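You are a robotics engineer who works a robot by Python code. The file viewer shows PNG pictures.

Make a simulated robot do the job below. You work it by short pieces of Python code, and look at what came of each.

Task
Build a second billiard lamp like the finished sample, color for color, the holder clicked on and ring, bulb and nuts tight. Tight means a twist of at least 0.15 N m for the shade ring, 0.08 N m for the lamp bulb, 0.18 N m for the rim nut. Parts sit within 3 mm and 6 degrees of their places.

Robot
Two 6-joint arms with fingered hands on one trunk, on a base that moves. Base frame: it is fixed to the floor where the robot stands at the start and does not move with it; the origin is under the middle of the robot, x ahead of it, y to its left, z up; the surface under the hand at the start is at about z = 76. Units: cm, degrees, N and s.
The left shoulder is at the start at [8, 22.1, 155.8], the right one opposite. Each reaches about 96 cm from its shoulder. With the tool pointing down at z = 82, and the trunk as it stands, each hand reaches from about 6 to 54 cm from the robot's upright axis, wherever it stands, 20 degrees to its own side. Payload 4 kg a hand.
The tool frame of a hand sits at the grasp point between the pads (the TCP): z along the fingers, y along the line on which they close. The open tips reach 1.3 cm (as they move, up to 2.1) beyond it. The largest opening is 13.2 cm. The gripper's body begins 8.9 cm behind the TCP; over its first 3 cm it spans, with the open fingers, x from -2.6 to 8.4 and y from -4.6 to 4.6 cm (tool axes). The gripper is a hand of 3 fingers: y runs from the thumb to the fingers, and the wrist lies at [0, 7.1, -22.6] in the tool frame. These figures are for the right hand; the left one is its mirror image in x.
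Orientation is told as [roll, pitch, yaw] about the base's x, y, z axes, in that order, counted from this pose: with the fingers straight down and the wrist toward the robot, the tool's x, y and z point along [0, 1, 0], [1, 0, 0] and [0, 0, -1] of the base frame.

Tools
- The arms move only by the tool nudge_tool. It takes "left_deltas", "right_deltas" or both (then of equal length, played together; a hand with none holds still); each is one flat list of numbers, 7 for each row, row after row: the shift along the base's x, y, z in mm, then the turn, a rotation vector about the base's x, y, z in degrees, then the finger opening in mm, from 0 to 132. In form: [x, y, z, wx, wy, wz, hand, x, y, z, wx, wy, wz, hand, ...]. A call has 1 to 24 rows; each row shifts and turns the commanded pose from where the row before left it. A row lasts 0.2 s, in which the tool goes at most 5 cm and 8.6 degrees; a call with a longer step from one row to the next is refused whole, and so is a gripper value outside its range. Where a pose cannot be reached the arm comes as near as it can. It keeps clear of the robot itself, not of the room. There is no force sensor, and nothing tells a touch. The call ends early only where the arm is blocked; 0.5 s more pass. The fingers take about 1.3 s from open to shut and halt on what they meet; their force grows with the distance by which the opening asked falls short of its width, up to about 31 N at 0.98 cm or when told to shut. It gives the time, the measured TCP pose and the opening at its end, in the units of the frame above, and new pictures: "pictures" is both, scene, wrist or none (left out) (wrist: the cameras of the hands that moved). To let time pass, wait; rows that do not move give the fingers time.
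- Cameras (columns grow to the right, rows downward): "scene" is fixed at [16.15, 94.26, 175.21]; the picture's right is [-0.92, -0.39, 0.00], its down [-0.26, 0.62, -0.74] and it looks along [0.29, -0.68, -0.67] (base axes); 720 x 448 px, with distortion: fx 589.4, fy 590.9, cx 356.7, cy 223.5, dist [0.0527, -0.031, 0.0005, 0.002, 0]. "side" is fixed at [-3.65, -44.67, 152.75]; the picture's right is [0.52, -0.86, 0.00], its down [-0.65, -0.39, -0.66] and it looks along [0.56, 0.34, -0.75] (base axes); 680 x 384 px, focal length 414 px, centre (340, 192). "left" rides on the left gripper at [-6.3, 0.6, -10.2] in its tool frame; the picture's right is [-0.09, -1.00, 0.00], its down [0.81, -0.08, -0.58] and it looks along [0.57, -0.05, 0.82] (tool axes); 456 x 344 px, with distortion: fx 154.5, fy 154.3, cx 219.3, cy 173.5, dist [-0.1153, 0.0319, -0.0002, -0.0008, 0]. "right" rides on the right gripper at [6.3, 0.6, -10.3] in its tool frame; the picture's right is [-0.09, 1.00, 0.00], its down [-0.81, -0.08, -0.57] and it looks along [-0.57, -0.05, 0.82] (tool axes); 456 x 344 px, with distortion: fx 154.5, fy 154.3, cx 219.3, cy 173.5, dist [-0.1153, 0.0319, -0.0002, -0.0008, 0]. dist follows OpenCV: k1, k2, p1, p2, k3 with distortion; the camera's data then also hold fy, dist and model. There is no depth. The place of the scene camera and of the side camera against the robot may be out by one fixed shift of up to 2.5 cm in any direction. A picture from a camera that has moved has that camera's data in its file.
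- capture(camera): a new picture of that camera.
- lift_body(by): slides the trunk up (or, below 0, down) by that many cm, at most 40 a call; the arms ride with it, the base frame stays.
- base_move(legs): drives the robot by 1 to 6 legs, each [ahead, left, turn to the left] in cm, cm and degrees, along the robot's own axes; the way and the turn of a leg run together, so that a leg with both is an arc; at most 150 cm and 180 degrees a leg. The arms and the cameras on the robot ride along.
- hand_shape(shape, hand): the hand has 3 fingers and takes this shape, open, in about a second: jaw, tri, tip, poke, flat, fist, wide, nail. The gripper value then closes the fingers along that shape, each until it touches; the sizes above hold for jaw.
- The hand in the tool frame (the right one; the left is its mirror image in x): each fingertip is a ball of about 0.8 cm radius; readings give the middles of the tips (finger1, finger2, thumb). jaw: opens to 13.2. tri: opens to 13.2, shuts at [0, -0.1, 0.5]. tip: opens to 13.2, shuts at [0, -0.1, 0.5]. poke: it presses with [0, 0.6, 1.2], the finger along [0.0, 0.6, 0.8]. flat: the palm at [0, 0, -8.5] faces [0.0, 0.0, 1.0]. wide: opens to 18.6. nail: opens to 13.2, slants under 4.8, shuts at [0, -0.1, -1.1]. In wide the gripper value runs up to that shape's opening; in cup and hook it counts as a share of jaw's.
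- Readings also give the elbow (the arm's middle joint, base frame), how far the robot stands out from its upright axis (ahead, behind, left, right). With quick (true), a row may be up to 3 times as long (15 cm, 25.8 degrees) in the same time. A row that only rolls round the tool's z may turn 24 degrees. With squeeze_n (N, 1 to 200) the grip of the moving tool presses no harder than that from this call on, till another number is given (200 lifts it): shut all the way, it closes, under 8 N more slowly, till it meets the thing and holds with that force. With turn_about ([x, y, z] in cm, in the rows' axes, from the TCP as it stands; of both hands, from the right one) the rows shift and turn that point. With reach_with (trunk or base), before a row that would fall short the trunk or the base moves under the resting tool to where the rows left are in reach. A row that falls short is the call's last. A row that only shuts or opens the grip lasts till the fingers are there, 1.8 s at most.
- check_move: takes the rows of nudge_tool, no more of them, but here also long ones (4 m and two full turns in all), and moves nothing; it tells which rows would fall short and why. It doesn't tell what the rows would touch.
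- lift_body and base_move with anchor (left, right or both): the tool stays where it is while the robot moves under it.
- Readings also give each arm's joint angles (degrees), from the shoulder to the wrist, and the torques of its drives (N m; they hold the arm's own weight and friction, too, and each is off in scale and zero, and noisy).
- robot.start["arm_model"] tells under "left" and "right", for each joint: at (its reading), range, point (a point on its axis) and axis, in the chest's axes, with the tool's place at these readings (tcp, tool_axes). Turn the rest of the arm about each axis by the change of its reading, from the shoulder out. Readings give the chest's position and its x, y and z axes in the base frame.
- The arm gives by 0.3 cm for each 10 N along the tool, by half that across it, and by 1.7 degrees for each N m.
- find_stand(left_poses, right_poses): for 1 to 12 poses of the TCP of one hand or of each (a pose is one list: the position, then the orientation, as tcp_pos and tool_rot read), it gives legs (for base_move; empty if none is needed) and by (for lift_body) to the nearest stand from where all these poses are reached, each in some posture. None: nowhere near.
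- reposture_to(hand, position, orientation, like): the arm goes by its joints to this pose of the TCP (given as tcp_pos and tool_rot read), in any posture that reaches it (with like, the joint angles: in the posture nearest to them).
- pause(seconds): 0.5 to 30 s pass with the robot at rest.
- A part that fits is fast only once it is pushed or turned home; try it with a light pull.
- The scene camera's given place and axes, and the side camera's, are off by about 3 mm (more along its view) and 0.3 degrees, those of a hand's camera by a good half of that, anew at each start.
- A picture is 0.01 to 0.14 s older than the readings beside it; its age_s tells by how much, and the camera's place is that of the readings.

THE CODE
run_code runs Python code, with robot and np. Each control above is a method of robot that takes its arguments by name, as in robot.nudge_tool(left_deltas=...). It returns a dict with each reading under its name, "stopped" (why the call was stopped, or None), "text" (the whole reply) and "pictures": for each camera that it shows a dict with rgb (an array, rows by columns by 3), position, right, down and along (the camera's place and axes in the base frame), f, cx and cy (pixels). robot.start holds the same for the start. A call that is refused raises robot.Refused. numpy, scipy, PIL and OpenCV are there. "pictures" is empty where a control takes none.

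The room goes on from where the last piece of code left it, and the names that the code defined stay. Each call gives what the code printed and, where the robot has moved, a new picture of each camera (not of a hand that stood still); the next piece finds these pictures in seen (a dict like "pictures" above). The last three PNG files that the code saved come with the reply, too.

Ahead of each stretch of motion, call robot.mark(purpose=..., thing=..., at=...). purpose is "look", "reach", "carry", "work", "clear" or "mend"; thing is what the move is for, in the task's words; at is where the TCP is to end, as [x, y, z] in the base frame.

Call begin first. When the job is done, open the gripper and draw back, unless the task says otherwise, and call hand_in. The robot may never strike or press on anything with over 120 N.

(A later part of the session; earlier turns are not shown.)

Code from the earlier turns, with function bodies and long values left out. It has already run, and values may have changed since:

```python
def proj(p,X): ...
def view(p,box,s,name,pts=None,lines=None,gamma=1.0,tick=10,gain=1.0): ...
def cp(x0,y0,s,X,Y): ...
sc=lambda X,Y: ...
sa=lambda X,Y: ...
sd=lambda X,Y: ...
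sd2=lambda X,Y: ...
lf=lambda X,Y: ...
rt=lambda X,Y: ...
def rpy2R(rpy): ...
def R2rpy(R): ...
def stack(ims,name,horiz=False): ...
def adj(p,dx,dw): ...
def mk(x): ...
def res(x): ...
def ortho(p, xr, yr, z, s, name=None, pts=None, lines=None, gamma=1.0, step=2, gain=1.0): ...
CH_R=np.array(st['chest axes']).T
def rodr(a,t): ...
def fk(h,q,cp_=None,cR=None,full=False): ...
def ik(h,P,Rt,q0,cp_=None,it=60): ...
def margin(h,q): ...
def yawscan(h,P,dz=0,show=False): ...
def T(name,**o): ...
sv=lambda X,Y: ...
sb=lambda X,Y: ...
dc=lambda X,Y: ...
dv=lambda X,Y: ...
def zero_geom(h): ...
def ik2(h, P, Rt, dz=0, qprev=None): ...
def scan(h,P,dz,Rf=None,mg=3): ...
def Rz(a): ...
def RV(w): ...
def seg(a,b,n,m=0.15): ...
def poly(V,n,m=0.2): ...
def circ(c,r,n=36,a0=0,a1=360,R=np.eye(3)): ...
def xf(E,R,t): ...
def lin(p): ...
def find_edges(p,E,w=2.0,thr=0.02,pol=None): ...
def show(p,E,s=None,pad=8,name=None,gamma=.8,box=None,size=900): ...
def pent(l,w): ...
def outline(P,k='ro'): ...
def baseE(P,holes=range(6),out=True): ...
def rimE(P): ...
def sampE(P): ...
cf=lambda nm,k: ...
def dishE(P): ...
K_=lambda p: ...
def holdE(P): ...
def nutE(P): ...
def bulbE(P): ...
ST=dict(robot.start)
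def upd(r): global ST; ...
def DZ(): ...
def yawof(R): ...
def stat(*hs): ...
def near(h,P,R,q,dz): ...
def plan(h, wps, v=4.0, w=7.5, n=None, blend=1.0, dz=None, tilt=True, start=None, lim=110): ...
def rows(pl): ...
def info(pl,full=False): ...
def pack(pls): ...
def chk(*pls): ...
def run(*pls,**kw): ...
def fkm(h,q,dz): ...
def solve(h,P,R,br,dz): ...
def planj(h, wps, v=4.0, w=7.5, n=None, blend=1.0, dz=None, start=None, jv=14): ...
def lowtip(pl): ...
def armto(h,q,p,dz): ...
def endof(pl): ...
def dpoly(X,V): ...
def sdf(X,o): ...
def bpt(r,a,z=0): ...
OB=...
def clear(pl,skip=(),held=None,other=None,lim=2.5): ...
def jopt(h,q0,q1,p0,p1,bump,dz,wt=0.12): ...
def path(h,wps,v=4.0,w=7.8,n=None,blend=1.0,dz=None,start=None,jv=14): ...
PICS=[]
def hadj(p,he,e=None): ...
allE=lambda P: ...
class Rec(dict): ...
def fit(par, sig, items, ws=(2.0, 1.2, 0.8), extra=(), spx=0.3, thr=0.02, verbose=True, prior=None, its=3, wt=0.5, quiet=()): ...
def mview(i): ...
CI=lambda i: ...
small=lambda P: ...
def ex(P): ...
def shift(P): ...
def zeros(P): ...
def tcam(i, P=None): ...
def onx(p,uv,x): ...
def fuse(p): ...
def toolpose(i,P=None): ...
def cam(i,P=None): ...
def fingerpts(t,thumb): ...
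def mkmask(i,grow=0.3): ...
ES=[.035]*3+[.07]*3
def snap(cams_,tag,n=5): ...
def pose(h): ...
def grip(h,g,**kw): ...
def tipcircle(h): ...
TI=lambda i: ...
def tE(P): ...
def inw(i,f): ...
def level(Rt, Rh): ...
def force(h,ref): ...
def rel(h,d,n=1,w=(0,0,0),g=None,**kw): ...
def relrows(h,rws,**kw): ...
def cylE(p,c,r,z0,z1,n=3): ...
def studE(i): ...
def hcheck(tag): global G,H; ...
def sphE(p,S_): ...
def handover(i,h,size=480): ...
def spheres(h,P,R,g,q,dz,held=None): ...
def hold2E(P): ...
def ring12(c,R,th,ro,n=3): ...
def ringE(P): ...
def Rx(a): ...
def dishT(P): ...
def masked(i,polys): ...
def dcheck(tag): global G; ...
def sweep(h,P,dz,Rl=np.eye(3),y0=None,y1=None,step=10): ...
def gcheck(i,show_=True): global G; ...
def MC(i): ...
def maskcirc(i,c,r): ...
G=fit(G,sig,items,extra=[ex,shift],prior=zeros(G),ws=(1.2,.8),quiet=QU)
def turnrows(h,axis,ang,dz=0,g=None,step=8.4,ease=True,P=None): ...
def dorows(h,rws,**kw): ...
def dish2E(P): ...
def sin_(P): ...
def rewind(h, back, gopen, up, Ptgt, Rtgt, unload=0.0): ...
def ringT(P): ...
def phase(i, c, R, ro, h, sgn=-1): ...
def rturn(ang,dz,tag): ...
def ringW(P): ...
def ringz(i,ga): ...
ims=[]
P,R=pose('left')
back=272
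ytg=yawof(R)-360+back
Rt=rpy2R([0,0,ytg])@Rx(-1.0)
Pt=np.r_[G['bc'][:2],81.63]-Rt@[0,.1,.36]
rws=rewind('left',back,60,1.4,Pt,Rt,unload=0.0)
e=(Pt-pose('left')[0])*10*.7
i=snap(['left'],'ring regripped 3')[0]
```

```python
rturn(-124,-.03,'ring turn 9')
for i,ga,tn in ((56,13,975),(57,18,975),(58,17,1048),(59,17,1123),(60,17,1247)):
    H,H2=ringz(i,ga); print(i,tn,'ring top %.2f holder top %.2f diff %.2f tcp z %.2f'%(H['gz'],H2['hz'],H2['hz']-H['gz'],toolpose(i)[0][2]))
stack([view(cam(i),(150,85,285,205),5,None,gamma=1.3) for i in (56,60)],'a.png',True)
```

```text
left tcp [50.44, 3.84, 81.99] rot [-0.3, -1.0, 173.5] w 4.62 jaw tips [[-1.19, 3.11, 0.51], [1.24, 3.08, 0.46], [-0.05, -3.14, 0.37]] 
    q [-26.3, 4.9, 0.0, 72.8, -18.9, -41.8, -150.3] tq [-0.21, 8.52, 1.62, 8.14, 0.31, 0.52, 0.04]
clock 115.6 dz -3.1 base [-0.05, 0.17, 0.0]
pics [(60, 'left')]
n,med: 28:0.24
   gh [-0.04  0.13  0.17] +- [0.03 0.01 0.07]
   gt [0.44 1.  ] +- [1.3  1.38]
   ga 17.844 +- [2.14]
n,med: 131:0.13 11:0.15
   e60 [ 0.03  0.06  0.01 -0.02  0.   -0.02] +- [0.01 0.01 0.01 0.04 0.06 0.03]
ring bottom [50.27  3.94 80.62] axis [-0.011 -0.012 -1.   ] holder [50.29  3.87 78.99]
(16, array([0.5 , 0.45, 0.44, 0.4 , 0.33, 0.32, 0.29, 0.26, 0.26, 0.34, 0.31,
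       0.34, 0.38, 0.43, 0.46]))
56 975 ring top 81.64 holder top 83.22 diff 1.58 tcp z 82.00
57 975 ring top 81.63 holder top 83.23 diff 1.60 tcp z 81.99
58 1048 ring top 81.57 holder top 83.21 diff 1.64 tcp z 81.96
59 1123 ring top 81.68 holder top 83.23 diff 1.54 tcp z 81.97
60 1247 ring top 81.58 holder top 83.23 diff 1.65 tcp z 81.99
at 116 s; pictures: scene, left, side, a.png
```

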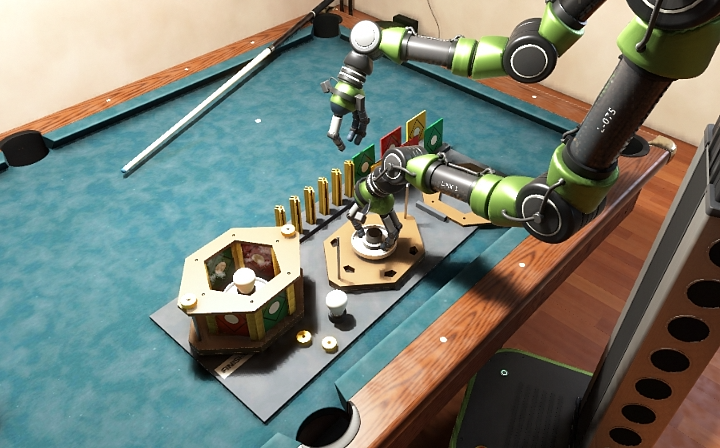

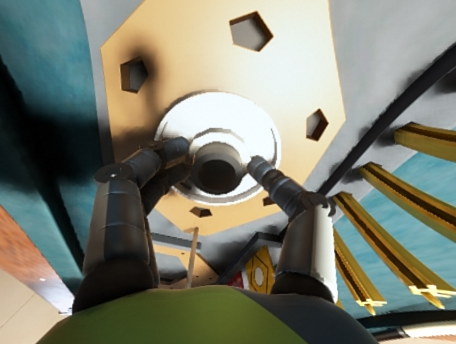

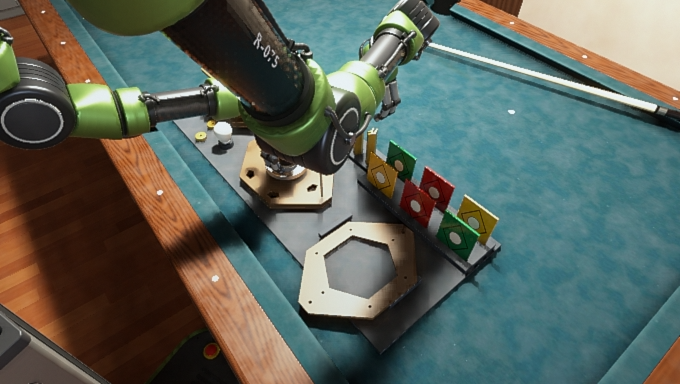

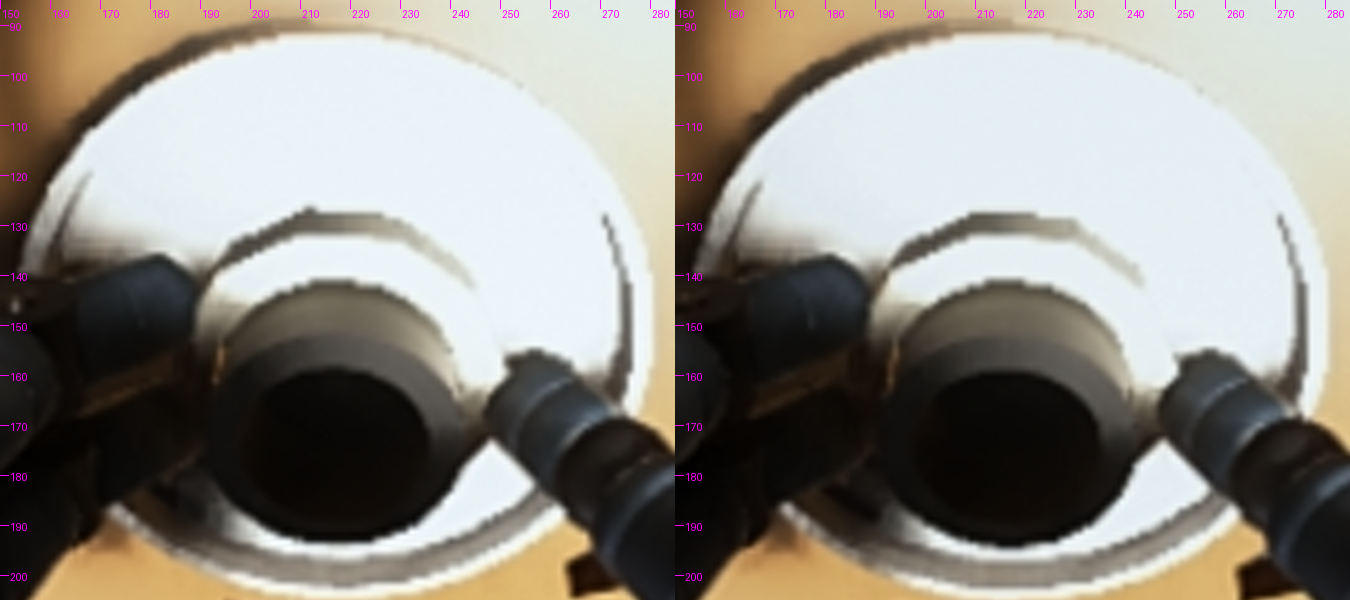

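```python
def wristM(s,h):
    q=np.array(s[h+'_joint angles']); p,R,pts,axs=fk(h,q,np.array(s['chest position']),CH_R,True)
    return (axs[3:]@R),np.array(s[h+'_joint torques'])[4:],R   # wrist axes in the tool frame
free=[2,4,6,10,12,15,20,21,31,40,41,50]
A=[];b=[]
for i in free:
    ax_,t,R=wristM(PICS[i]['st'],'left'); g=R.T@[0,0,-1.]
    for j in range(3):
        A.append(np.r_[-np.cross(g,ax_[j]),np.eye(3)[j]]); b.append(t[j])
A=np.array(A);b=np.array(b); lam=np.diag([.1,.1,.3,.5,.5,.5]); GL=np.linalg.lstsq(np.vstack([A,lam]),np.r_[b,np.zeros(6)],rcond=None)[0]
print(GL.round(3),(A@GL-b).reshape(-1,3).round(2).T)
def twist(s,h='left',GG=None):
    GG=GL if GG is None else GG
    ax_,t,R=wristM(s,h); g=R.T@[0,0,-1.]; t0=np.array([-np.cross(g,a)@GG[:3] for a in ax_])+GG[3:]
    Mw=np.linalg.solve(ax_,t-t0)   # moment the hand puts on the part, about the wrist, tool axes
    wv=np.linalg.solve(ax_.T,[0,-.314,1.])
    return 'twist(cw+) %.2f +-%.2f  Fx %.1f Mx %.2f'%(Mw[2]-.314*Mw[1],np.linalg.norm(wv*[.12,.1,.04]),Mw[1]/.226,Mw[0])
for i in list(range(47,61)): print(i,PICS[i]['tag'].ljust(18),twist(PICS[i]['st']))
```

```text
[-0.003 -0.442  0.008 -0.038  0.101  0.029] [[-0.04  0.    0.01  0.22  0.05 -0.02 -0.02  0.08 -0.03  0.04 -0.14 -0.15]
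 [-0.08  0.17 -0.02 -0.07 -0.09 -0.07 -0.09  0.09  0.08  0.05  0.02 -0.01]
 [-0.01  0.03 -0.02 -0.02  0.07 -0.05  0.03 -0.04 -0.04  0.04  0.02  0.01]]
47 ring at thread     twist(cw+) 0.03 +-0.08  Fx 1.6 Mx 0.03
48 ring turn 1        twist(cw+) 0.02 +-0.07  Fx -0.9 Mx -0.78
49 ring turn 2        twist(cw+) 0.18 +-0.09  Fx 1.5 Mx -0.10
50 ring regrip open   twist(cw+) 0.06 +-0.07  Fx 0.4 Mx 0.17
51 ring regripped     twist(cw+) -0.11 +-0.07  Fx 0.1 Mx -0.09
52 ring turn 3        twist(cw+) 0.02 +-0.07  Fx -1.6 Mx -0.44
53 ring turn 4        twist(cw+) 0.09 +-0.09  Fx 1.5 Mx -0.23
54 ring regripped 2   twist(cw+) -0.04 +-0.08  Fx 0.2 Mx 0.00
55 ring turn 5        twist(cw+) -0.02 +-0.06  Fx -3.1 Mx -0.56
56 ring turn 6        twist(cw+) 0.15 +-0.09  Fx 2.7 Mx -0.18
57 ring regripped 3   twist(cw+) -0.03 +-0.06  Fx 0.1 Mx -0.42
58 ring turn 7        twist(cw+) 0.01 +-0.06  Fx -0.1 Mx -0.20
59 ring turn 8        twist(cw+) 0.20 +-0.06  Fx 3.1 Mx -0.13
60 ring turn 9        twist(cw+) 0.25 +-0.09  Fx 2.3 Mx -0.33
at 116 s; pictures: none, as the robot has not moved
```

```python
P,R=pose('left'); back=269; ytg=yawof(R)-360+back
Rt=rpy2R([0,0,ytg])@Rx(-1.0); Pt=np.r_[G['bc'][:2],82.0]-Rt@[0,.1,0]
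rws=rewind('left',back,60,1.4,Pt,Rt,unload=0.0)
relrows('left',rws[:1]); print('opened',twist(ST),ST['left_joint torques']); i=snap(['left'],'ring open')[0]; H,H2=ringz(i,17); print('ring top %.2f diff %.2f'%(H['gz'],H2['hz']-H['gz']))
dorows('left',rws[1:]); print(ST['left_tcp_pos'],Pt.round(2),twist(ST))
i=snap(['left'],'ring open 2')[0]; gcheck(i,False);H,H2=ringz(i,16); print('ring top %.2f diff %.2f'%(H['gz'],H2['hz']-H['gz']))
e=(Pt-pose('left')[0])*10*.8
relrows('left',[list(e)+[0,0,0,58],[0,0,0,0,0,0,0]]); stat('left'); print(twist(ST))
i=snap(['left'],'ring regripped 4')[0]; gcheck(i,False); print(phase(i,G['gh'],RV(np.r_[G['gt'],0]),G['gR'],1.2))
rturn(-46,0,'ring turn 10'); print(twist(ST))
```

```text
opened twist(cw+) -0.08 +-0.09  Fx -0.7 Mx 0.08 [0.45, 10.15, 2.11, 8.02, -0.34, 0.45, 0.02]
pics [(61, 'left')]
ring top 81.72 diff 1.58
[50.25, 3.61, 81.86] [50.28  3.77 82.  ] twist(cw+) -0.05 +-0.06  Fx -0.7 Mx 0.26
pics [(62, 'left')]
n,med: 38:0.21
   gh [0.03 0.14 0.24] +- [0.02 0.01 0.04]
   gt [-0.45 -0.81] +- [0.78 1.11]
   ga 16.299 +- [1.6]
n,med: 147:0.13 54:0.11
   e62 [ 0.11  0.03  0.05 -0.   -0.01 -0.01] +- [0.01 0.01 0.01 0.03 0.04 0.03]
ring bottom [50.38  3.88 80.51] axis [ 0.012  0.024 -1.   ] holder [50.29  3.87 78.99]
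ring top 81.61 diff 1.62
left tcp [50.25, 3.63, 82.0] rot [0.2, -1.1, 82.0] w 4.68 jaw tips [[-1.22, 3.16, 0.47], [1.17, 3.21, 0.5], [-0.01, -3.08, 0.46]] 
    q [-15.4, 13.6, 0.0, 61.5, 40.4, -74.0, 86.3] tq [0.07, 11.83, 1.25, 6.66, 0.35, -0.08, 0.11]
clock 123.0 dz -3.2 base [-0.05, 0.17, 0.0]
twist(cw+) -0.02 +-0.06  Fx 0.8 Mx -0.05
pics [(63, 'left')]
n,med: 31:0.21
   gh [-0.07  0.18  0.23] +- [0.03 0.01 0.06]
   gt [-0.22 -0.81] +- [1.1  1.28]
   ga 16.725 +- [2.07]
n,med: 146:0.15 57:0.14
   e63 [ 0.07  0.03 -0.02 -0.05  0.02 -0.06] +- [0.01 0.01 0.01 0.03 0.04 0.03]
ring bottom [50.38  3.87 80.53] axis [ 0.012  0.02  -1.   ] holder [50.29  3.87 78.99]
(16, array([0.49, 0.48, 0.48, 0.43, 0.34, 0.27, 0.25, 0.2 , 0.14, 0.28, 0.39,
       0.37, 0.44, 0.46, 0.5 ]))
left tcp [50.01, 3.72, 82.02] rot [0.4, -1.0, 36.4] w 4.63 jaw tips [[-1.22, 3.16, 0.47], [1.17, 3.21, 0.5], [-0.01, -3.08, 0.46]] 
    q [-17.0, 23.7, 0.0, 46.5, 30.3, -95.3, 49.5] tq [-0.1, 15.89, 1.65, 6.58, 0.23, -0.24, 0.02]
clock 125.0 dz -3.2 base [-0.05, 0.17, 0.0]
pics [(64, 'left')]
n,med: 26:0.15
   gh [-0.06  0.23  0.25] +- [0.03 0.02 0.08]
   gt [-0.36 -0.61] +- [1.36 1.62]
   ga 13.998 +- [1.73]
n,med: 115:0.10 0:0.00
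   e64 [ 0.08 -0.   -0.03  0.01 -0.02  0.01] +- [0.01 0.01 0.01 0.05 0.06 0.04]
ring bottom [50.37  3.84 80.53] axis [ 0.02   0.012 -1.   ] holder [50.29  3.87 78.99]
(14, array([0.47, 0.44, 0.41, 0.35, 0.38, 0.29, 0.23, 0.17, 0.2 , 0.31, 0.36,
       0.45, 0.46, 0.47, 0.46]))
twist(cw+) 0.04 +-0.06  Fx 0.3 Mx -0.02
at 125 s; pictures: scene, left, side, a.png
```

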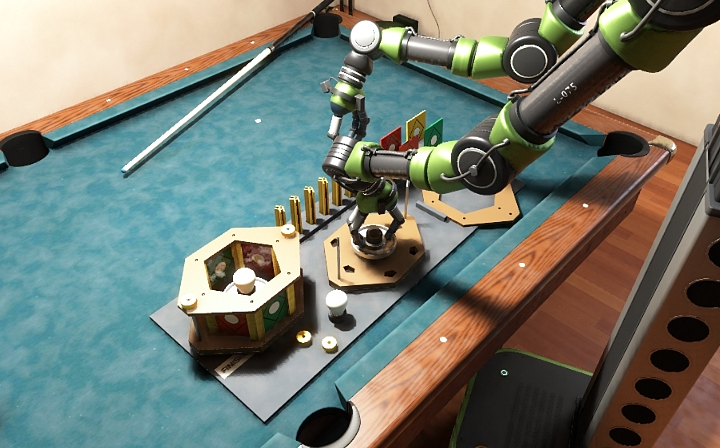

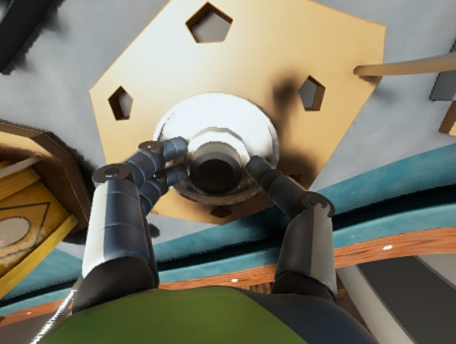

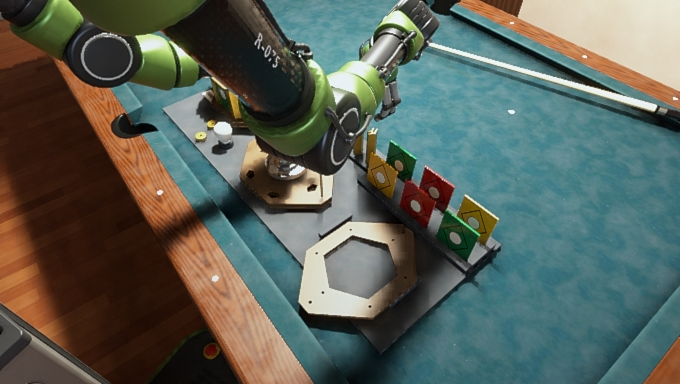

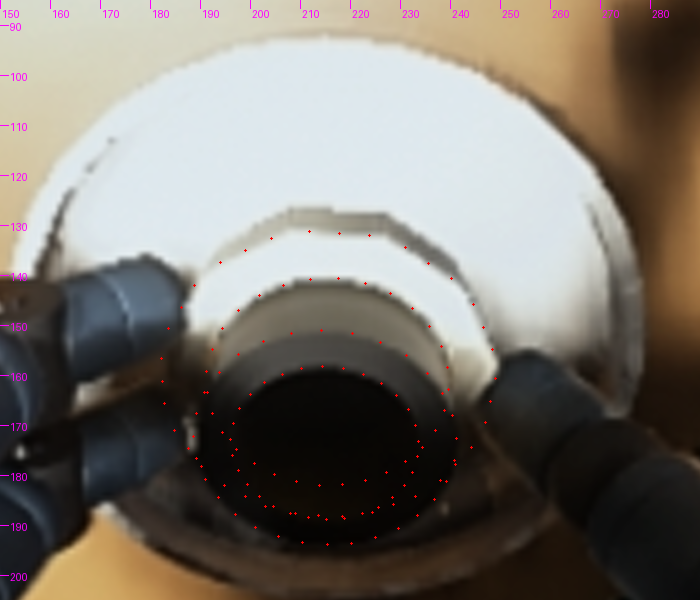

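```python
G.update(tc=np.array([52.8,50.7]),tth=-18.9,tz=76.8,tL=91.8,tW=35.)
def trayE(P):
    R=Rz(P['tth']); o=np.r_[P['tc'],P['tz']]; a=o; b=o+R@[0,-P['tL'],0]; c=o+R@[P['tW'],0,0]; d=b+R@[P['tW'],0,0]
    return np.vstack([seg(a,b,60,.02),seg(a,c,30,.02),seg(c,d,60,.02),seg(b,d,30,.02)])
def trayvis(i):
    # only the edges whose side face is turned away from the camera
    def f(P):
        E=trayE(P); R=Rz(G['tth']); nrm=np.repeat(np.array([R@[-1,0,0],R@[0,1,0],R@[1,0,0],R@[0,-1,0]]),[60,30,60,30],0)
        keep=((PICS[i]['position']-trayE(G)[:,:3])*nrm).sum(1)<0
        return E[keep]
    return f
ids=[0,1,2,3,4,5,6,7,10,21,22,25,31,40,42]
H=fit(G,dict(tc=.5,tth=.5,tz=.3,tL=1,tW=1),[(CI(i),trayvis(i)) for i in ids],ws=(4,2,1,.8),thr=.05)
def sdishE(a0,a1): return lambda P:circ(np.r_[P['sc'][:2],P['sdz']],P['dro'],8,a0,a1)
for i in (0,4,2,8,34,43):
    E=circ(np.r_[G['sc'][:2],81.27],G['dro'],72); m,n,ok,b=find_edges(cam(i),E,1.5,.25); r=((proj(cam(i),E[:,:3])-m)*n).sum(1)
    dv_=((proj(cam(i),E[:,:3]+[0,0,1])-proj(cam(i),E[:,:3]))*n).sum(1)
    print(i,[(k*5,round(-r[k]/dv_[k],2)) for k in range(72) if ok[k] and abs(dv_[k])>1.0])
```

```text
code12:33: RuntimeWarning: invalid value encountered in cast
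  ii=np.clip(uv.round().astype(int),0,[W-1,H-1]); ok&=~p['mask'][ii[:,1],ii[:,0]]
n,med: 42:0.17 31:0.35 39:0.17 15:0.27 28:0.29 45:0.13 37:0.31 42:0.18 21:0.21 34:0.17 18:0.14 34:0.10 18:0.19 24:0.29 38:0.18
   tc [52.76 50.77] +- [0.01 0.01]
   tth -18.952 +- [0.02]
   tz 76.807 +- [0.01]
   tL 91.883 +- [0.02]
   tW 35.214 +- [0.03]
0 [(0, np.float64(0.0)), (5, np.float64(0.01)), (10, np.float64(0.03)), (75, np.float64(-0.48)), (80, np.float64(0.06)), (85, np.float64(0.42)), (195, np.float64(0.84)), (200, np.float64(-0.42)), (245, np.float64(0.26)), (250, np.float64(0.18)), (255, np.float64(0.1)), (260, np.float64(0.07)), (265, np.float64(0.12)), (270, np.float64(0.1)), (275, np.float64(0.18)), (280, np.float64(0.08)), (335, np.float64(0.01)), (340, np.float64(0.01)), (345, np.float64(0.02)), (350, np.float64(0.08)), (355, np.float64(0.07))]
4 [(0, np.float64(0.09)), (5, np.float64(-0.04)), (10, np.float64(0.05)), (15, np.float64(0.15)), (20, np.float64(0.15)), (255, np.float64(0.02)), (260, np.float64(0.15)), (265, np.float64(0.18)), (270, np.float64(0.2)), (275, np.float64(0.25)), (280, np.float64(0.31)), (345, np.float64(0.15)), (350, np.float64(0.05)), (355, np.float64(0.07))]
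2 [(25, np.float64(0.11)), (30, np.float64(0.08)), (35, np.float64(0.07)), (40, np.float64(0.09)), (45, np.float64(0.12)), (110, np.float64(0.22)), (115, np.float64(0.19)), (120, np.float64(0.26)), (125, np.float64(0.16))]
8 [(0, np.float64(0.1)), (5, np.float64(0.09)), (10, np.float64(0.03)), (230, np.float64(-0.97)), (235, np.float64(-0.8)), (240, np.float64(0.37)), (280, np.float64(0.12)), (305, np.float64(-0.18)), (325, np.float64(-0.41)), (345, np.float64(0.34)), (350, np.float64(0.27)), (355, np.float64(0.17))]
34 [(0, np.float64(0.0)), (5, np.float64(0.01)), (10, np.float64(0.03)), (75, np.float64(-0.48)), (80, np.float64(0.06)), (85, np.float64(0.42)), (245, np.float64(0.26)), (250, np.float64(0.18)), (255, np.float64(0.1)), (260, np.float64(0.06)), (265, np.float64(0.12)), (270, np.float64(0.1)), (275, np.float64(0.18)), (280, np.float64(0.08)), (335, np.float64(0.01)), (340, np.float64(0.01)), (345, np.float64(0.02)), (350, np.float64(0.08)), (355, np.float64(0.07))]
43 [(0, np.float64(0.0)), (5, np.float64(0.01)), (10, np.float64(0.04)), (75, np.float64(-0.49)), (80, np.float64(0.06)), (85, np.float64(0.41)), (195, np.float64(0.84)), (200, np.float64(-0.42)), (245, np.float64(0.26)), (250, np.float64(0.18)), (255, np.float64(0.1)), (260, np.float64(0.07)), (265, np.float64(0.12)), (270, np.float64(0.1)), (275, np.float64(0.18)), (280, np.float64(0.08)), (335, np.float64(0.01)), (340, np.float64(0.01)), (345, np.float64(0.02)), (350, np.float64(0.08)), (355, np.float64(0.07))]
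at 125 s; pictures: none, as the robot has not moved
```

```python
relrows('left',[[0,0,0,0,0,0,0]]*3,squeeze_n=3); print(ST['left_width'],ST['left_fingertips'])
rturn(-14,0,'ring turn 3N'); print(twist(ST))
```

```text
4.73 [[-1.22, 3.25, 0.53], [1.14, 3.31, 0.52], [-0.02, -3.19, 0.35]]
left tcp [50.06, 3.97, 81.98] rot [0.2, -1.1, 22.3] w 4.69 jaw tips [[-1.22, 3.25, 0.53], [1.26, 3.2, 0.42], [-0.02, -3.19, 0.35]] 
    q [-18.1, 26.1, 0.0, 42.7, 24.2, -99.4, 37.8] tq [0.41, 15.1, 1.49, 6.1, -0.13, -0.31, 0.1]
clock 127.8 dz -3.2 base [-0.05, 0.17, 0.0]
pics [(65, 'left')]
n,med: 28:0.15
   gh [-0.17  0.16  0.21] +- [0.03 0.01 0.06]
   gt [-0.5   1.35] +- [1.16 1.24]
   ga 11.794 +- [1.56]
n,med: 134:0.15 0:0.00
   e65 [ 0.03 -0.07 -0.   -0.02 -0.    0.04] +- [0.01 0.01 0.01 0.05 0.05 0.04]
ring bottom [50.33  3.83 80.61] axis [ 0.016  0.035 -0.999] holder [50.29  3.87 78.99]
(12, array([0.51, 0.44, 0.43, 0.37, 0.27, 0.22, 0.19, 0.25, 0.34, 0.38, 0.4 ,
       0.46, 0.44, 0.46, 0.45]))
twist(cw+) 0.06 +-0.06  Fx 1.3 Mx -0.17
at 128 s; pictures: scene, left, side, a.png
```

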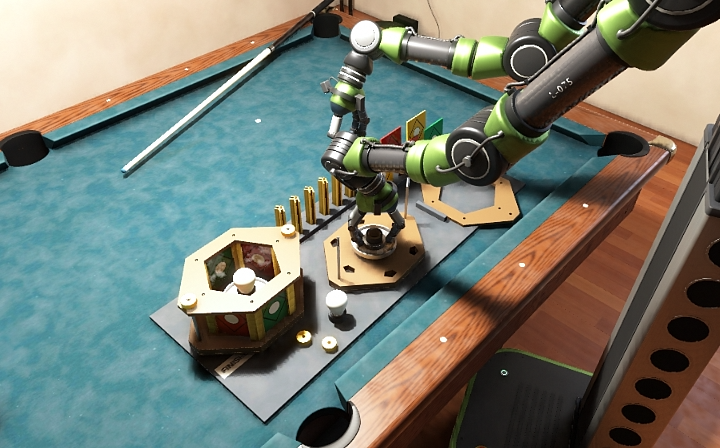

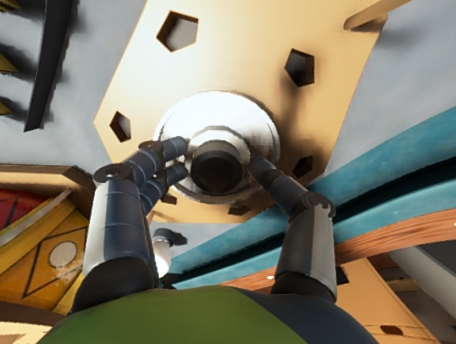

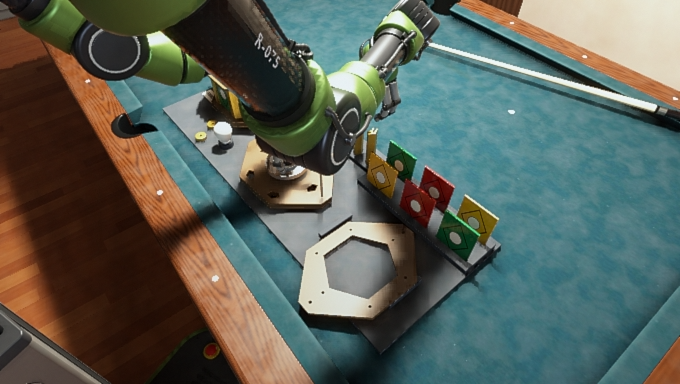

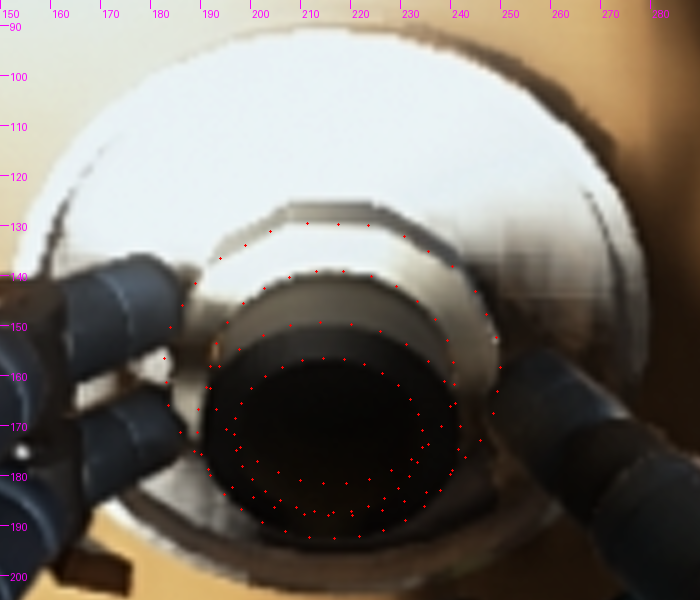

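```python
robot.mark(purpose='work',thing='shade ring (light pull)',at=[50.1,3.9,82.2])
relrows('left',[[0,0,0,0,0,0,0]]*2,squeeze_n=12); REF=dict(ST); P0_=pose('left')[0]
relrows('left',[[0,0,2,0,0,0,0],[0,0,2,0,0,0,0],[0,0,1,0,0,0,0]]); i=snap(['left'],'ring pulled')[0]; gcheck(i); H,H2=ringz(i,12)
print('ring top %.2f holder top %.2f'%(H['gz'],H2['hz']),(pose('left')[0]-P0_).round(2),force('left',REF),ST['left_fingertips'])
```

```text
pics [(66, 'left')]
n,med: 28:0.28
   gh [-0.18  0.18  0.24] +- [0.03 0.01 0.06]
   gt [-0.73  1.9 ] +- [1.04 1.16]
   ga 10.688 +- [1.53]
n,med: 131:0.13 0:0.00
   e66 [ 0.1  -0.01  0.05  0.02 -0.04  0.04] +- [0.01 0.01 0.01 0.05 0.05 0.04]
ring bottom [50.35  3.84 80.66] axis [ 0.016  0.048 -0.999] holder [50.29  3.87 78.99]
ring top 81.52 holder top 83.20 [ 0.06 -0.08  0.15] F [ 1.2 -0.2 -8.3] M [-0.03  0.01 -0.08] dtq [-0.07  2.79  1.81  0.35 -0.66  0.14] [[-1.22, 3.19, 0.53], [1.26, 3.2, 0.42], [-0.03, -3.07, 0.38]]
at 130 s; pictures: scene, side, a.png
```

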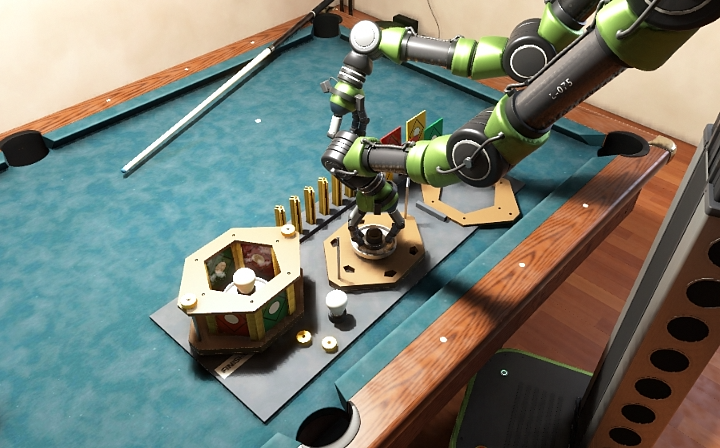

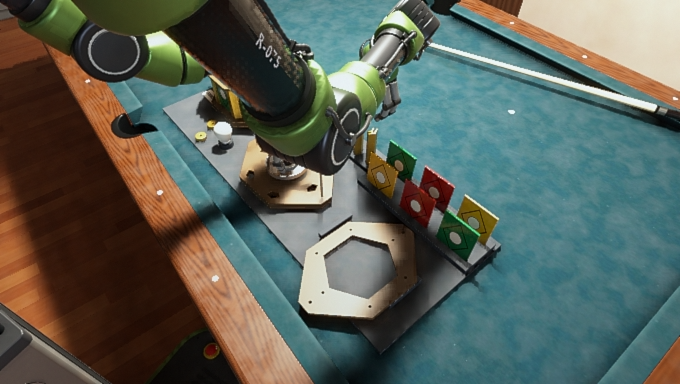

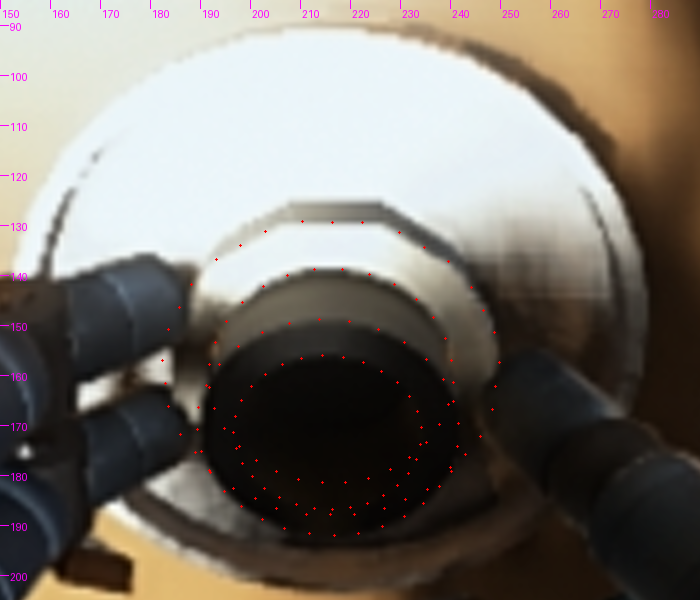

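```python
robot.mark(purpose='mend',thing='holder (press fully home)',at=[50.1,3.9,81.8])
relrows('left',[[0,0,-5,0,0,0,0]]+[[0,0,-3,0,0,0,0]]*4); print((pose('left')[0]-P0_).round(2),force('left',REF),ST['left_fingertips'])
relrows('left',[[0,0,-3,0,0,0,0]]*2); i=snap(['left'],'stack pressed')[0]; gcheck(i); H,H2=ringz(i,12)
print('ring top %.2f holder top %.2f'%(H['gz'],H2['hz']),(pose('left')[0]-P0_).round(2),force('left',REF),ST['left_fingertips'])
```

```text
[ 0.09  0.04 -0.03] F [-4.3  1.9 26.8] M [-0.08 -0.06  0.15] dtq [-0.31 -8.14 -5.65 -1.01  2.39 -0.37] [[-1.13, 3.07, 0.46], [1.19, 3.01, 0.48], [0.02, -3.23, 0.22]]
pics [(67, 'left')]
n,med: 19:0.17
   gh [-0.09  0.06  0.21] +- [0.03 0.01 0.06]
   gt [-1.91  1.63] +- [1.46 1.53]
   ga 9.159 +- [2.42]
n,med: 131:0.14 0:0.00
   e67 [ 0.06 -0.06  0.01  0.02 -0.03  0.04] +- [0.01 0.01 0.01 0.05 0.05 0.04]
ring bottom [50.41  3.91 80.42] axis [ 0.027  0.042 -0.999] holder [50.29  3.87 78.99]
ring top 81.52 holder top 83.21 [ 0.25 -0.03 -0.12] F [-5.9  4.4 39.6] M [-0.07 -0.06  0.23] dtq [ -1.18 -12.29  -7.86  -1.09   3.6   -0.7 ] [[-1.15, 3.0, 0.44], [1.18, 3.0, 0.46], [-0.03, -3.34, 0.33]]
at 132 s; pictures: scene, right, left, side, a.png
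```

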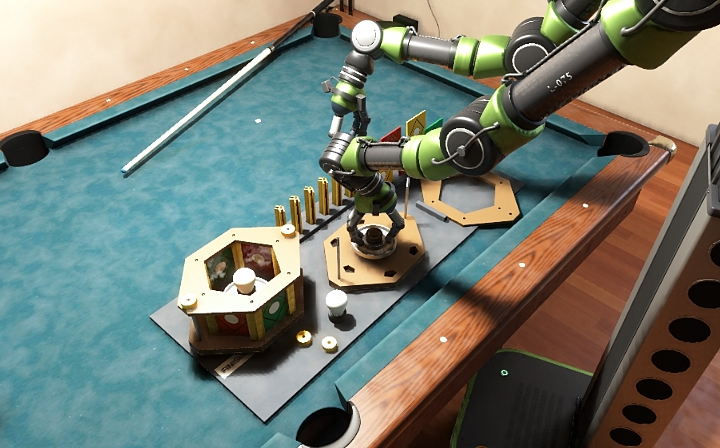

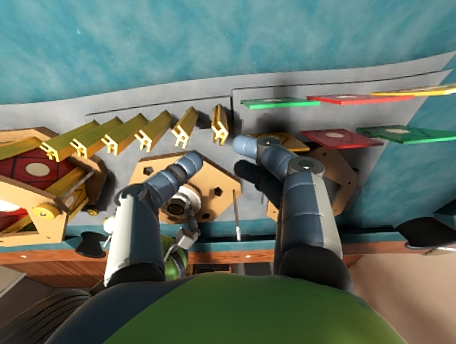

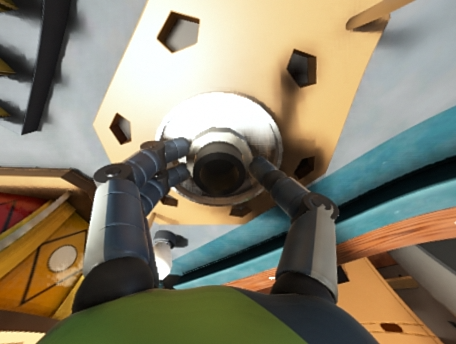

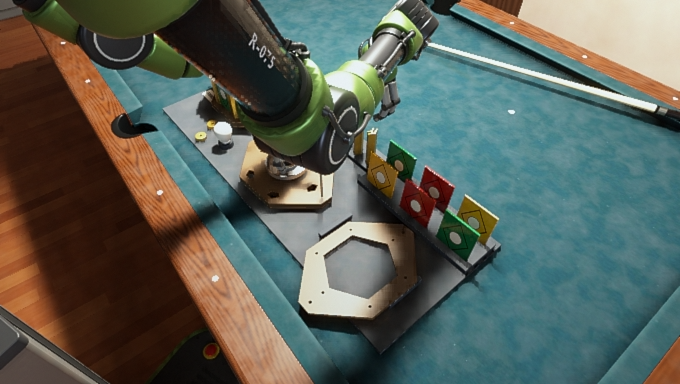

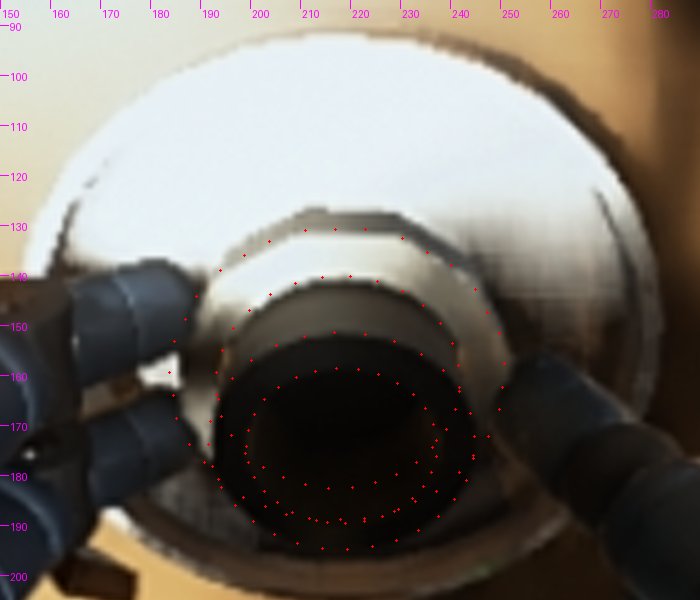

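```python
robot.mark(purpose='mend',thing='holder (check whether it spins)',at=[50.2,3.8,83.3])
relrows('left',[[0,0,6,0,0,0,0]]*3); print((pose('left')[0]-P0_).round(2),force('left',REF))
relrows('left',[[0,0,0,0,0,0,56]]); P,R=pose('left'); Pt=np.r_[G['bc'][:2],83.3]-R@[0,.15,0]; e=(Pt-P)*10
relrows('left',[list(e*.5)+[0,0,0,56],list(e*.5)+[0,0,0,56],[0,0,0,0,0,0,0]],squeeze_n=8); stat('left')
def worldphase(i,z=81.62):
    P,R=toolpose(i); c=(np.r_[G['bc'][:2],z]-P)@R; ph,sc=phase(i,c,R.T@rpy2R([0,0,yawof(R)]),G['gR'],1.2)
    return 'hand yaw %.1f phase in hand %d world %.0f'%(yawof(R),ph,(yawof(R)+90-ph)%30),sc
def locate(i):
    global G
    mc=masked(i,[proj(cam(i),circ(np.r_[G['bc'][:2],81.3],5.6,40)[:,:3])]); G=fit(G,{'e%d'%i:ES},[(mc,baseE),(mc,rimE)],prior=zeros(G),verbose=False)
i0=snap(['left'],'holder neck gripped')[0]; locate(i0); print(worldphase(i0))
dorows('left',turnrows('left',G['bc'],-14,step=5)); stat('left'); print(twist(ST))
i1=snap(['left'],'holder neck turned')[0]; locate(i1); print(worldphase(i1))
stack([view(cam(i),(165,100,275,200),6,None,gamma=1.3) for i in (i0,i1)],'a.png',True)
```

```text
[ 0.1  -0.06  0.06] F [ 0.1  1.8 -1.4] M [-0.07  0.06 -0.06] dtq [-0.82  0.66  0.95  0.4   0.08 -0.07]
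left tcp [50.07, 3.83, 83.2] rot [0.2, -1.3, 22.1] w 3.02 jaw tips [[-1.14, 2.34, 0.51], [1.18, 2.3, 0.46], [0.02, -2.4, 0.42]] 
    q [-18.2, 24.7, 0.0, 47.1, 24.4, -102.1, 39.0] tq [-0.02, 15.72, 1.78, 8.3, 0.25, -0.09, 0.05]
clock 136.7 dz -3.2 base [-0.05, 0.17, 0.0]
pics [(68, 'left')]
('hand yaw 22.2 phase in hand 12 world 10', array([0.45, 0.41, 0.37, 0.38, 0.25, 0.24, 0.21, 0.22, 0.31, 0.37, 0.43,
       0.44, 0.4 , 0.41, 0.44]))
left tcp [50.09, 3.85, 83.2] rot [0.2, -1.0, 8.1] w 3.02 jaw tips [[-1.14, 2.34, 0.51], [1.23, 2.22, 0.57], [0.02, -2.4, 0.42]] 
    q [-19.7, 27.2, 0.0, 43.0, 17.5, -105.0, 27.2] tq [-0.26, 17.04, 2.22, 7.03, 0.34, -0.12, -0.1]
clock 138.1 dz -3.1 base [-0.05, 0.17, 0.0]
twist(cw+) 0.04 +-0.06  Fx -1.1 Mx -0.08
pics [(69, 'left')]
('hand yaw 8.2 phase in hand 8 world 0', array([0.49, 0.43, 0.31, 0.31, 0.17, 0.22, 0.26, 0.33, 0.44, 0.45, 0.54,
       0.52, 0.56, 0.56, 0.48]))
at 138 s; pictures: scene, left, side, a.png
```

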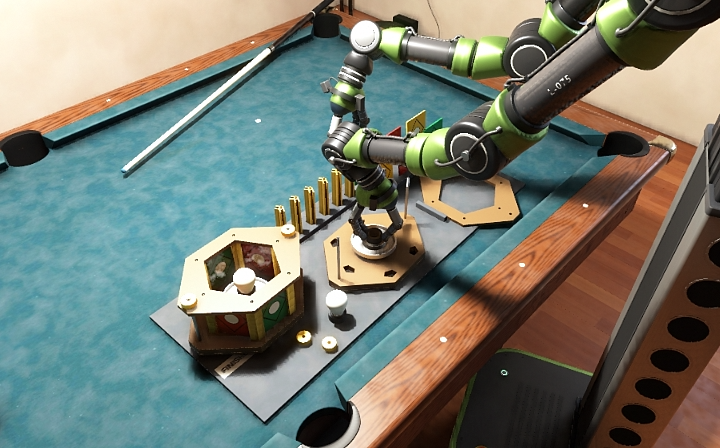

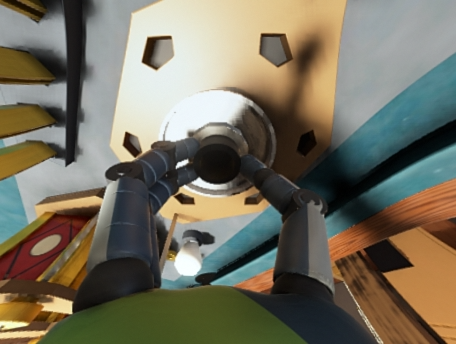

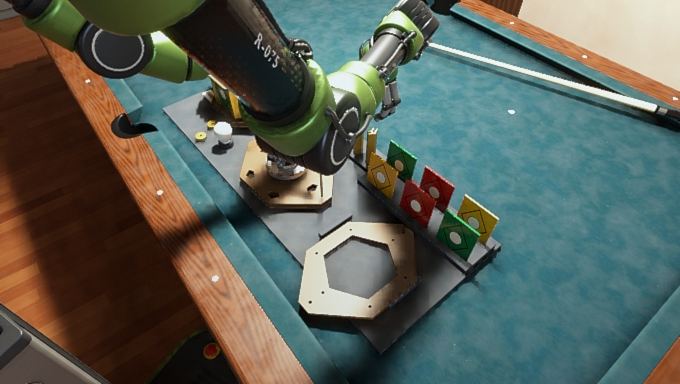

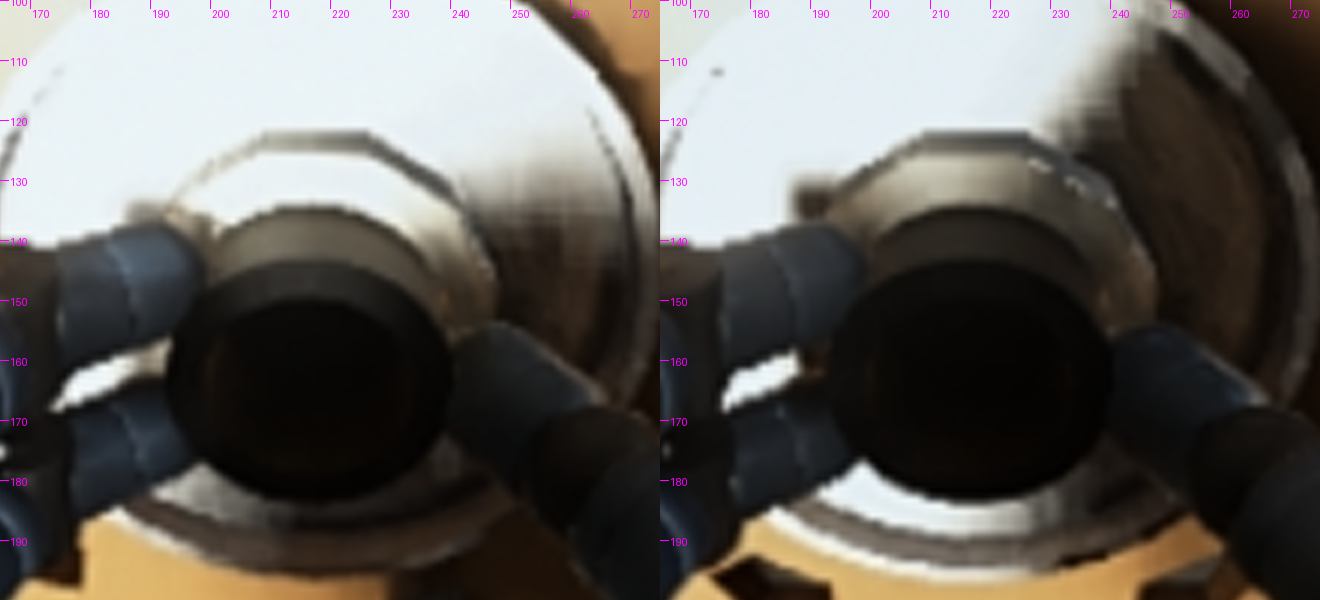

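```python
OB['holder']=('c',G['bc'],83.2,1.87); OB['ring2']=('c',G['bc'],81.63,2.7)
phi=-135; Rr=rpy2R([0,0,phi])@Rx(21); TH=np.array([0,-7.5,.42])
tip=G['bc']+Rz(phi)@[1.62,0,0]; tip[2]=84.0
tr=tip-Rr@TH; out=Rz(phi)@[1,0,0]; print(tr)
Rl=rpy2R([0,0,143])@Rx(-1.0); tl=np.r_[G['bc'][:2],82.12]-Rl@[0,.1,0]
P,R=pose('left'); print('world phase of the ring about 0; hand phase at yaw 143:',(143+90-0)%30)
ql=solve('left',tl,Rl,0,DZ()); lend=dict(P=[tl],R=[Rl],G=[46],q=[ql],dz=DZ())
pr=path('right',[((52,-19,98),rpy2R([0,0,-120])@Rx(5),70),(tr+out*7+[0,0,14],rpy2R([0,0,phi])@Rx(12),132),(tr+out*3+[0,0,4],Rr,132),(tr+[0,0,.8],Rr,132,'c',1.5)],v=3.5,blend=1.3); info(pr); clear(pr,other=lend)
for y in (143,125,110,95):
    R_l=rpy2R([0,0,y]); clear(dict(h='right',P=[tr],R=[Rr],G=[132],q=[pr['q'][-1]],dz=DZ()),other=dict(P=[tl],R=[R_l],G=[46],q=[solve('left',tl,R_l,0,DZ())],dz=DZ()),skip=list(OB))
```

```text
[44.08907357 -2.33550844 81.70434416]
world phase of the ring about 0; hand phase at yaw 143: 23
right 18 rows; max step 34.1 mm 3.2 deg min margin 31 max dq 8 end q [-20. -12.   0.  84.  59. -25. 111.] max tilt 21
  clear right {'other': (1.3, 'finger/box', 12), 'rodR': (0.2, 'cam', 18), 'holder': (0.7, 'finger', 18), 'tray': (1.8, 'finger', 18), 'ring2': (2.3, 'finger', 18)}
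  clear right {'other': (2.0, 'finger/finger', 0)}
  clear right {'other': (2.4, 'finger/finger', 0)}
  clear right {'other': (2.0, 'finger/finger', 0)}
  clear right {'other': (1.6, 'finger/finger', 0)}
at 138 s; pictures: none, as the robot has not moved
```

```python
for th in (15,21):
  for phi in (-145,-150,-155,-160,-170):
    Rr=rpy2R([0,0,phi])@Rx(th); tip=G['bc']+Rz(phi)@[1.62,0,0]; tip[2]=84.0; tr=tip-Rr@TH; q=solve('right',tr,Rr,0,DZ()); print(th,phi,q.round(0))
    R_l=rpy2R([0,0,phi+270]); clear(dict(h='right',P=[tr],R=[Rr],G=[132],q=[q],dz=DZ()),other=dict(P=[tl],R=[R_l],G=[46],q=[solve('left',tl,R_l,0,DZ())],dz=DZ()),skip=['holder','ring2'],lim=4)
```

```text
15 -145 [-29. -12.   0.  87.  14. -21. 163.]
  clear right {'base': (3.9, 'finger', 0), 'rodR': (1.0, 'cam', 0), 'tray': (2.5, 'finger', 0), 'dish': (1.8, 'finger', 0), 'other': (2.2, 'finger/finger', 0)}
15 -150 [ -33.  -12.    0.   87.   -7.  -20. -172.]
  clear right {'rodR': (2.0, 'cam', 0), 'tray': (2.5, 'finger', 0), 'dish': (1.8, 'finger', 0), 'other': (2.2, 'finger/finger', 0)}
15 -155 [ -37.  -12.    0.   86.  -26.  -22. -149.]
  clear right {'base': (3.9, 'finger', 0), 'rodR': (3.0, 'cam', 0), 'tray': (2.5, 'finger', 0), 'dish': (1.8, 'finger', 0), 'other': (2.2, 'finger/finger', 0)}
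15 -160 [ -40.  -11.    0.   86.  -39.  -27. -132.]
  clear right {'base': (3.6, 'finger', 0), 'tray': (2.5, 'finger', 0), 'dish': (1.8, 'finger', 0), 'other': (2.2, 'finger/finger', 0)}
15 -170 [ -47.   -8.    0.   83.  -52.  -39. -112.]
  clear right {'base': (3.6, 'finger', 0), 'tray': (2.5, 'finger', 0), 'dish': (1.8, 'finger', 0), 'other': (2.2, 'finger/finger', 0)}
21 -145 [-29. -13.   0.  84.  30. -11. 147.]
  clear right {'base': (3.3, 'finger', 0), 'rodR': (1.5, 'cam', 0), 'tray': (1.0, 'finger', 0), 'dish': (1.8, 'finger', 0), 'other': (2.2, 'finger/finger', 0)}
21 -150 [ -33.  -13.    0.   84.  -15.  -10. -163.]
  clear right {'base': (3.4, 'finger', 0), 'rodR': (2.5, 'cam', 0), 'tray': (1.0, 'finger', 0), 'dish': (1.8, 'finger', 0), 'other': (2.2, 'finger/finger', 0)}
21 -155 [ -37.  -13.    0.   84.  -47.  -15. -128.]
  clear right {'base': (3.3, 'finger', 0), 'rodR': (3.5, 'cam', 0), 'tray': (1.0, 'finger', 0), 'dish': (1.8, 'finger', 0), 'other': (2.2, 'finger/finger', 0)}
21 -160 [ -42.  -12.    0.   83.  -59.  -22. -112.]
  clear right {'base': (3.0, 'finger', 0), 'tray': (1.0, 'finger', 0), 'dish': (1.8, 'finger', 0), 'other': (2.2, 'finger/finger', 0)}
21 -170 [-49.  -9.   0.  80. -67. -37. -97.]
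  clear right {'base': (3.0, 'finger', 0), 'tray': (1.0, 'finger', 0), 'dish': (1.8, 'finger', 0), 'other': (2.2, 'finger/finger', 0)}
at 138 s; pictures: none, as the robot has not moved
```

```python
OB['prack']=('p',[(56.5,-12.3),(66,-15.5),(55.5,-46),(46,-43)],77.9); OB['postrack']=('p',[(69.5,13),(73.7,11.5),(64.7,-15),(60.4,-13.5)],77.9)
for th in (17,21):
  for phi in (-62,-68,-74,-80):
    Rr=rpy2R([0,0,phi])@Rx(th); tip=G['bc']+Rz(phi)@[1.62,0,0]; tip[2]=84.0; tr=tip-Rr@TH; q=solve('right',tr,Rr,0,DZ()); print(th,phi,q.round(0))
    R_l=rpy2R([0,0,phi+270]); clear(dict(h='right',P=[tr],R=[Rr],G=[132],q=[q],dz=DZ()),other=dict(P=[tl],R=[R_l],G=[46],q=[solve('left',tl,R_l,0,DZ())],dz=DZ()),skip=['holder','ring2'],lim=4)
```

```text
Traceback (most recent call last):
  File "code76", line 5, in <module>
    Rr=rpy2R([0,0,phi])@Rx(th); tip=G['bc']+Rz(phi)@[1.62,0,0]; tip[2]=84.0; tr=tip-Rr@TH; q=solve('right',tr,Rr,0,DZ()); print(th,phi,q.round(0))
                                                                                                                                       ^^^^^^^
AttributeError: 'NoneType' object has no attribute 'round'
at 138 s; pictures: none, as the robot has not moved
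```

```python
def clearvals(h,P,R,g,q,dz,skip=(),held=None):
    s,nm=spheres(h,P,R,g,q,dz,held); return {k:float((sdf(s[:,:3],o)-s[:,3]).min()) for k,o in OB.items() if k not in skip},s
res_=[]
for th in (12,16,20):
  for phi in (-125,-130,-135,-140,-145,-150,-160,-170):
    for ps in (-15,-8,0,8,15,22):
      Rr=rpy2R([0,0,phi])@Rx(th)@RV([0,ps,0]); tip=G['bc']+Rz(phi)@[1.62,0,0]; tip[2]=84.0; tr=tip-Rr@TH; q=solve('right',tr,Rr,0,DZ())
      if q is None or q[6]<0: continue
      cv,s=clearvals('right',tr,Rr,132,q,DZ(),['holder','ring2','dish','tray']); k=min(cv,key=cv.get)
      res_.append((round(min(cv[k],(margin('right',q)-2)/6,(abs(q[5])-10)/5),1),th,phi,ps,k,round(cv[k],1),q.round(0)))
for r in sorted(res_,key=lambda r:-r[0])[:14]: print(r)
```

```text
(np.float64(1.6), 12, -125, 22, 'rodR', 2.1, array([-31., -12.,   0.,  86.,   9., -18., 143.]))
(1.6, 12, -130, 15, 'rodR', 1.6, array([-30., -12.,   0.,  87.,  13., -22., 147.]))
(1.2, 12, -125, 15, 'rodR', 1.2, array([-26., -11.,   0.,  87.,  29., -25., 127.]))
(1.1, 16, -130, 15, 'rodR', 1.1, array([-29., -13.,   0.,  85.,  23., -16., 137.]))
(1.0, 12, -135, 8, 'rodR', 1.0, array([-28., -11.,   0.,  87.,  17., -25., 149.]))
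(1.0, 16, -145, 0, 'rodR', 1.0, array([-29., -12.,   0.,  86.,  16., -19., 162.]))
(1.0, 16, -150, -8, 'rodR', 1.0, array([-26., -12.,   0.,  86.,  28., -20., 156.]))
(1.0, 20, -150, -15, 'rodR', 1.0, array([-20., -12.,   0.,  82.,  63., -22., 124.]))
(np.float64(0.9), 20, -150, -8, 'rodR', 1.5, array([-26., -13.,   0.,  84.,  41., -14., 143.]))
(0.7, 12, -125, 0, 'rodR', 0.7, array([-17.,  -7.,   0.,  84.,  47., -42., 116.]))
(0.7, 12, -125, 8, 'rodR', 0.7, array([-21., -10.,   0.,  86.,  39., -33., 119.]))
(0.7, 12, -130, 8, 'rodR', 0.7, array([-25., -11.,   0.,  87.,  30., -28., 132.]))
(0.7, 16, -135, -15, 'rodR', 0.7, array([-12.,  -6.,   0.,  79.,  61., -45., 116.]))
(0.7, 16, -135, 8, 'rodR', 0.7, array([-28., -12.,   0.,  86.,  26., -20., 140.]))
at 138 s; pictures: none, as the robot has not moved
```

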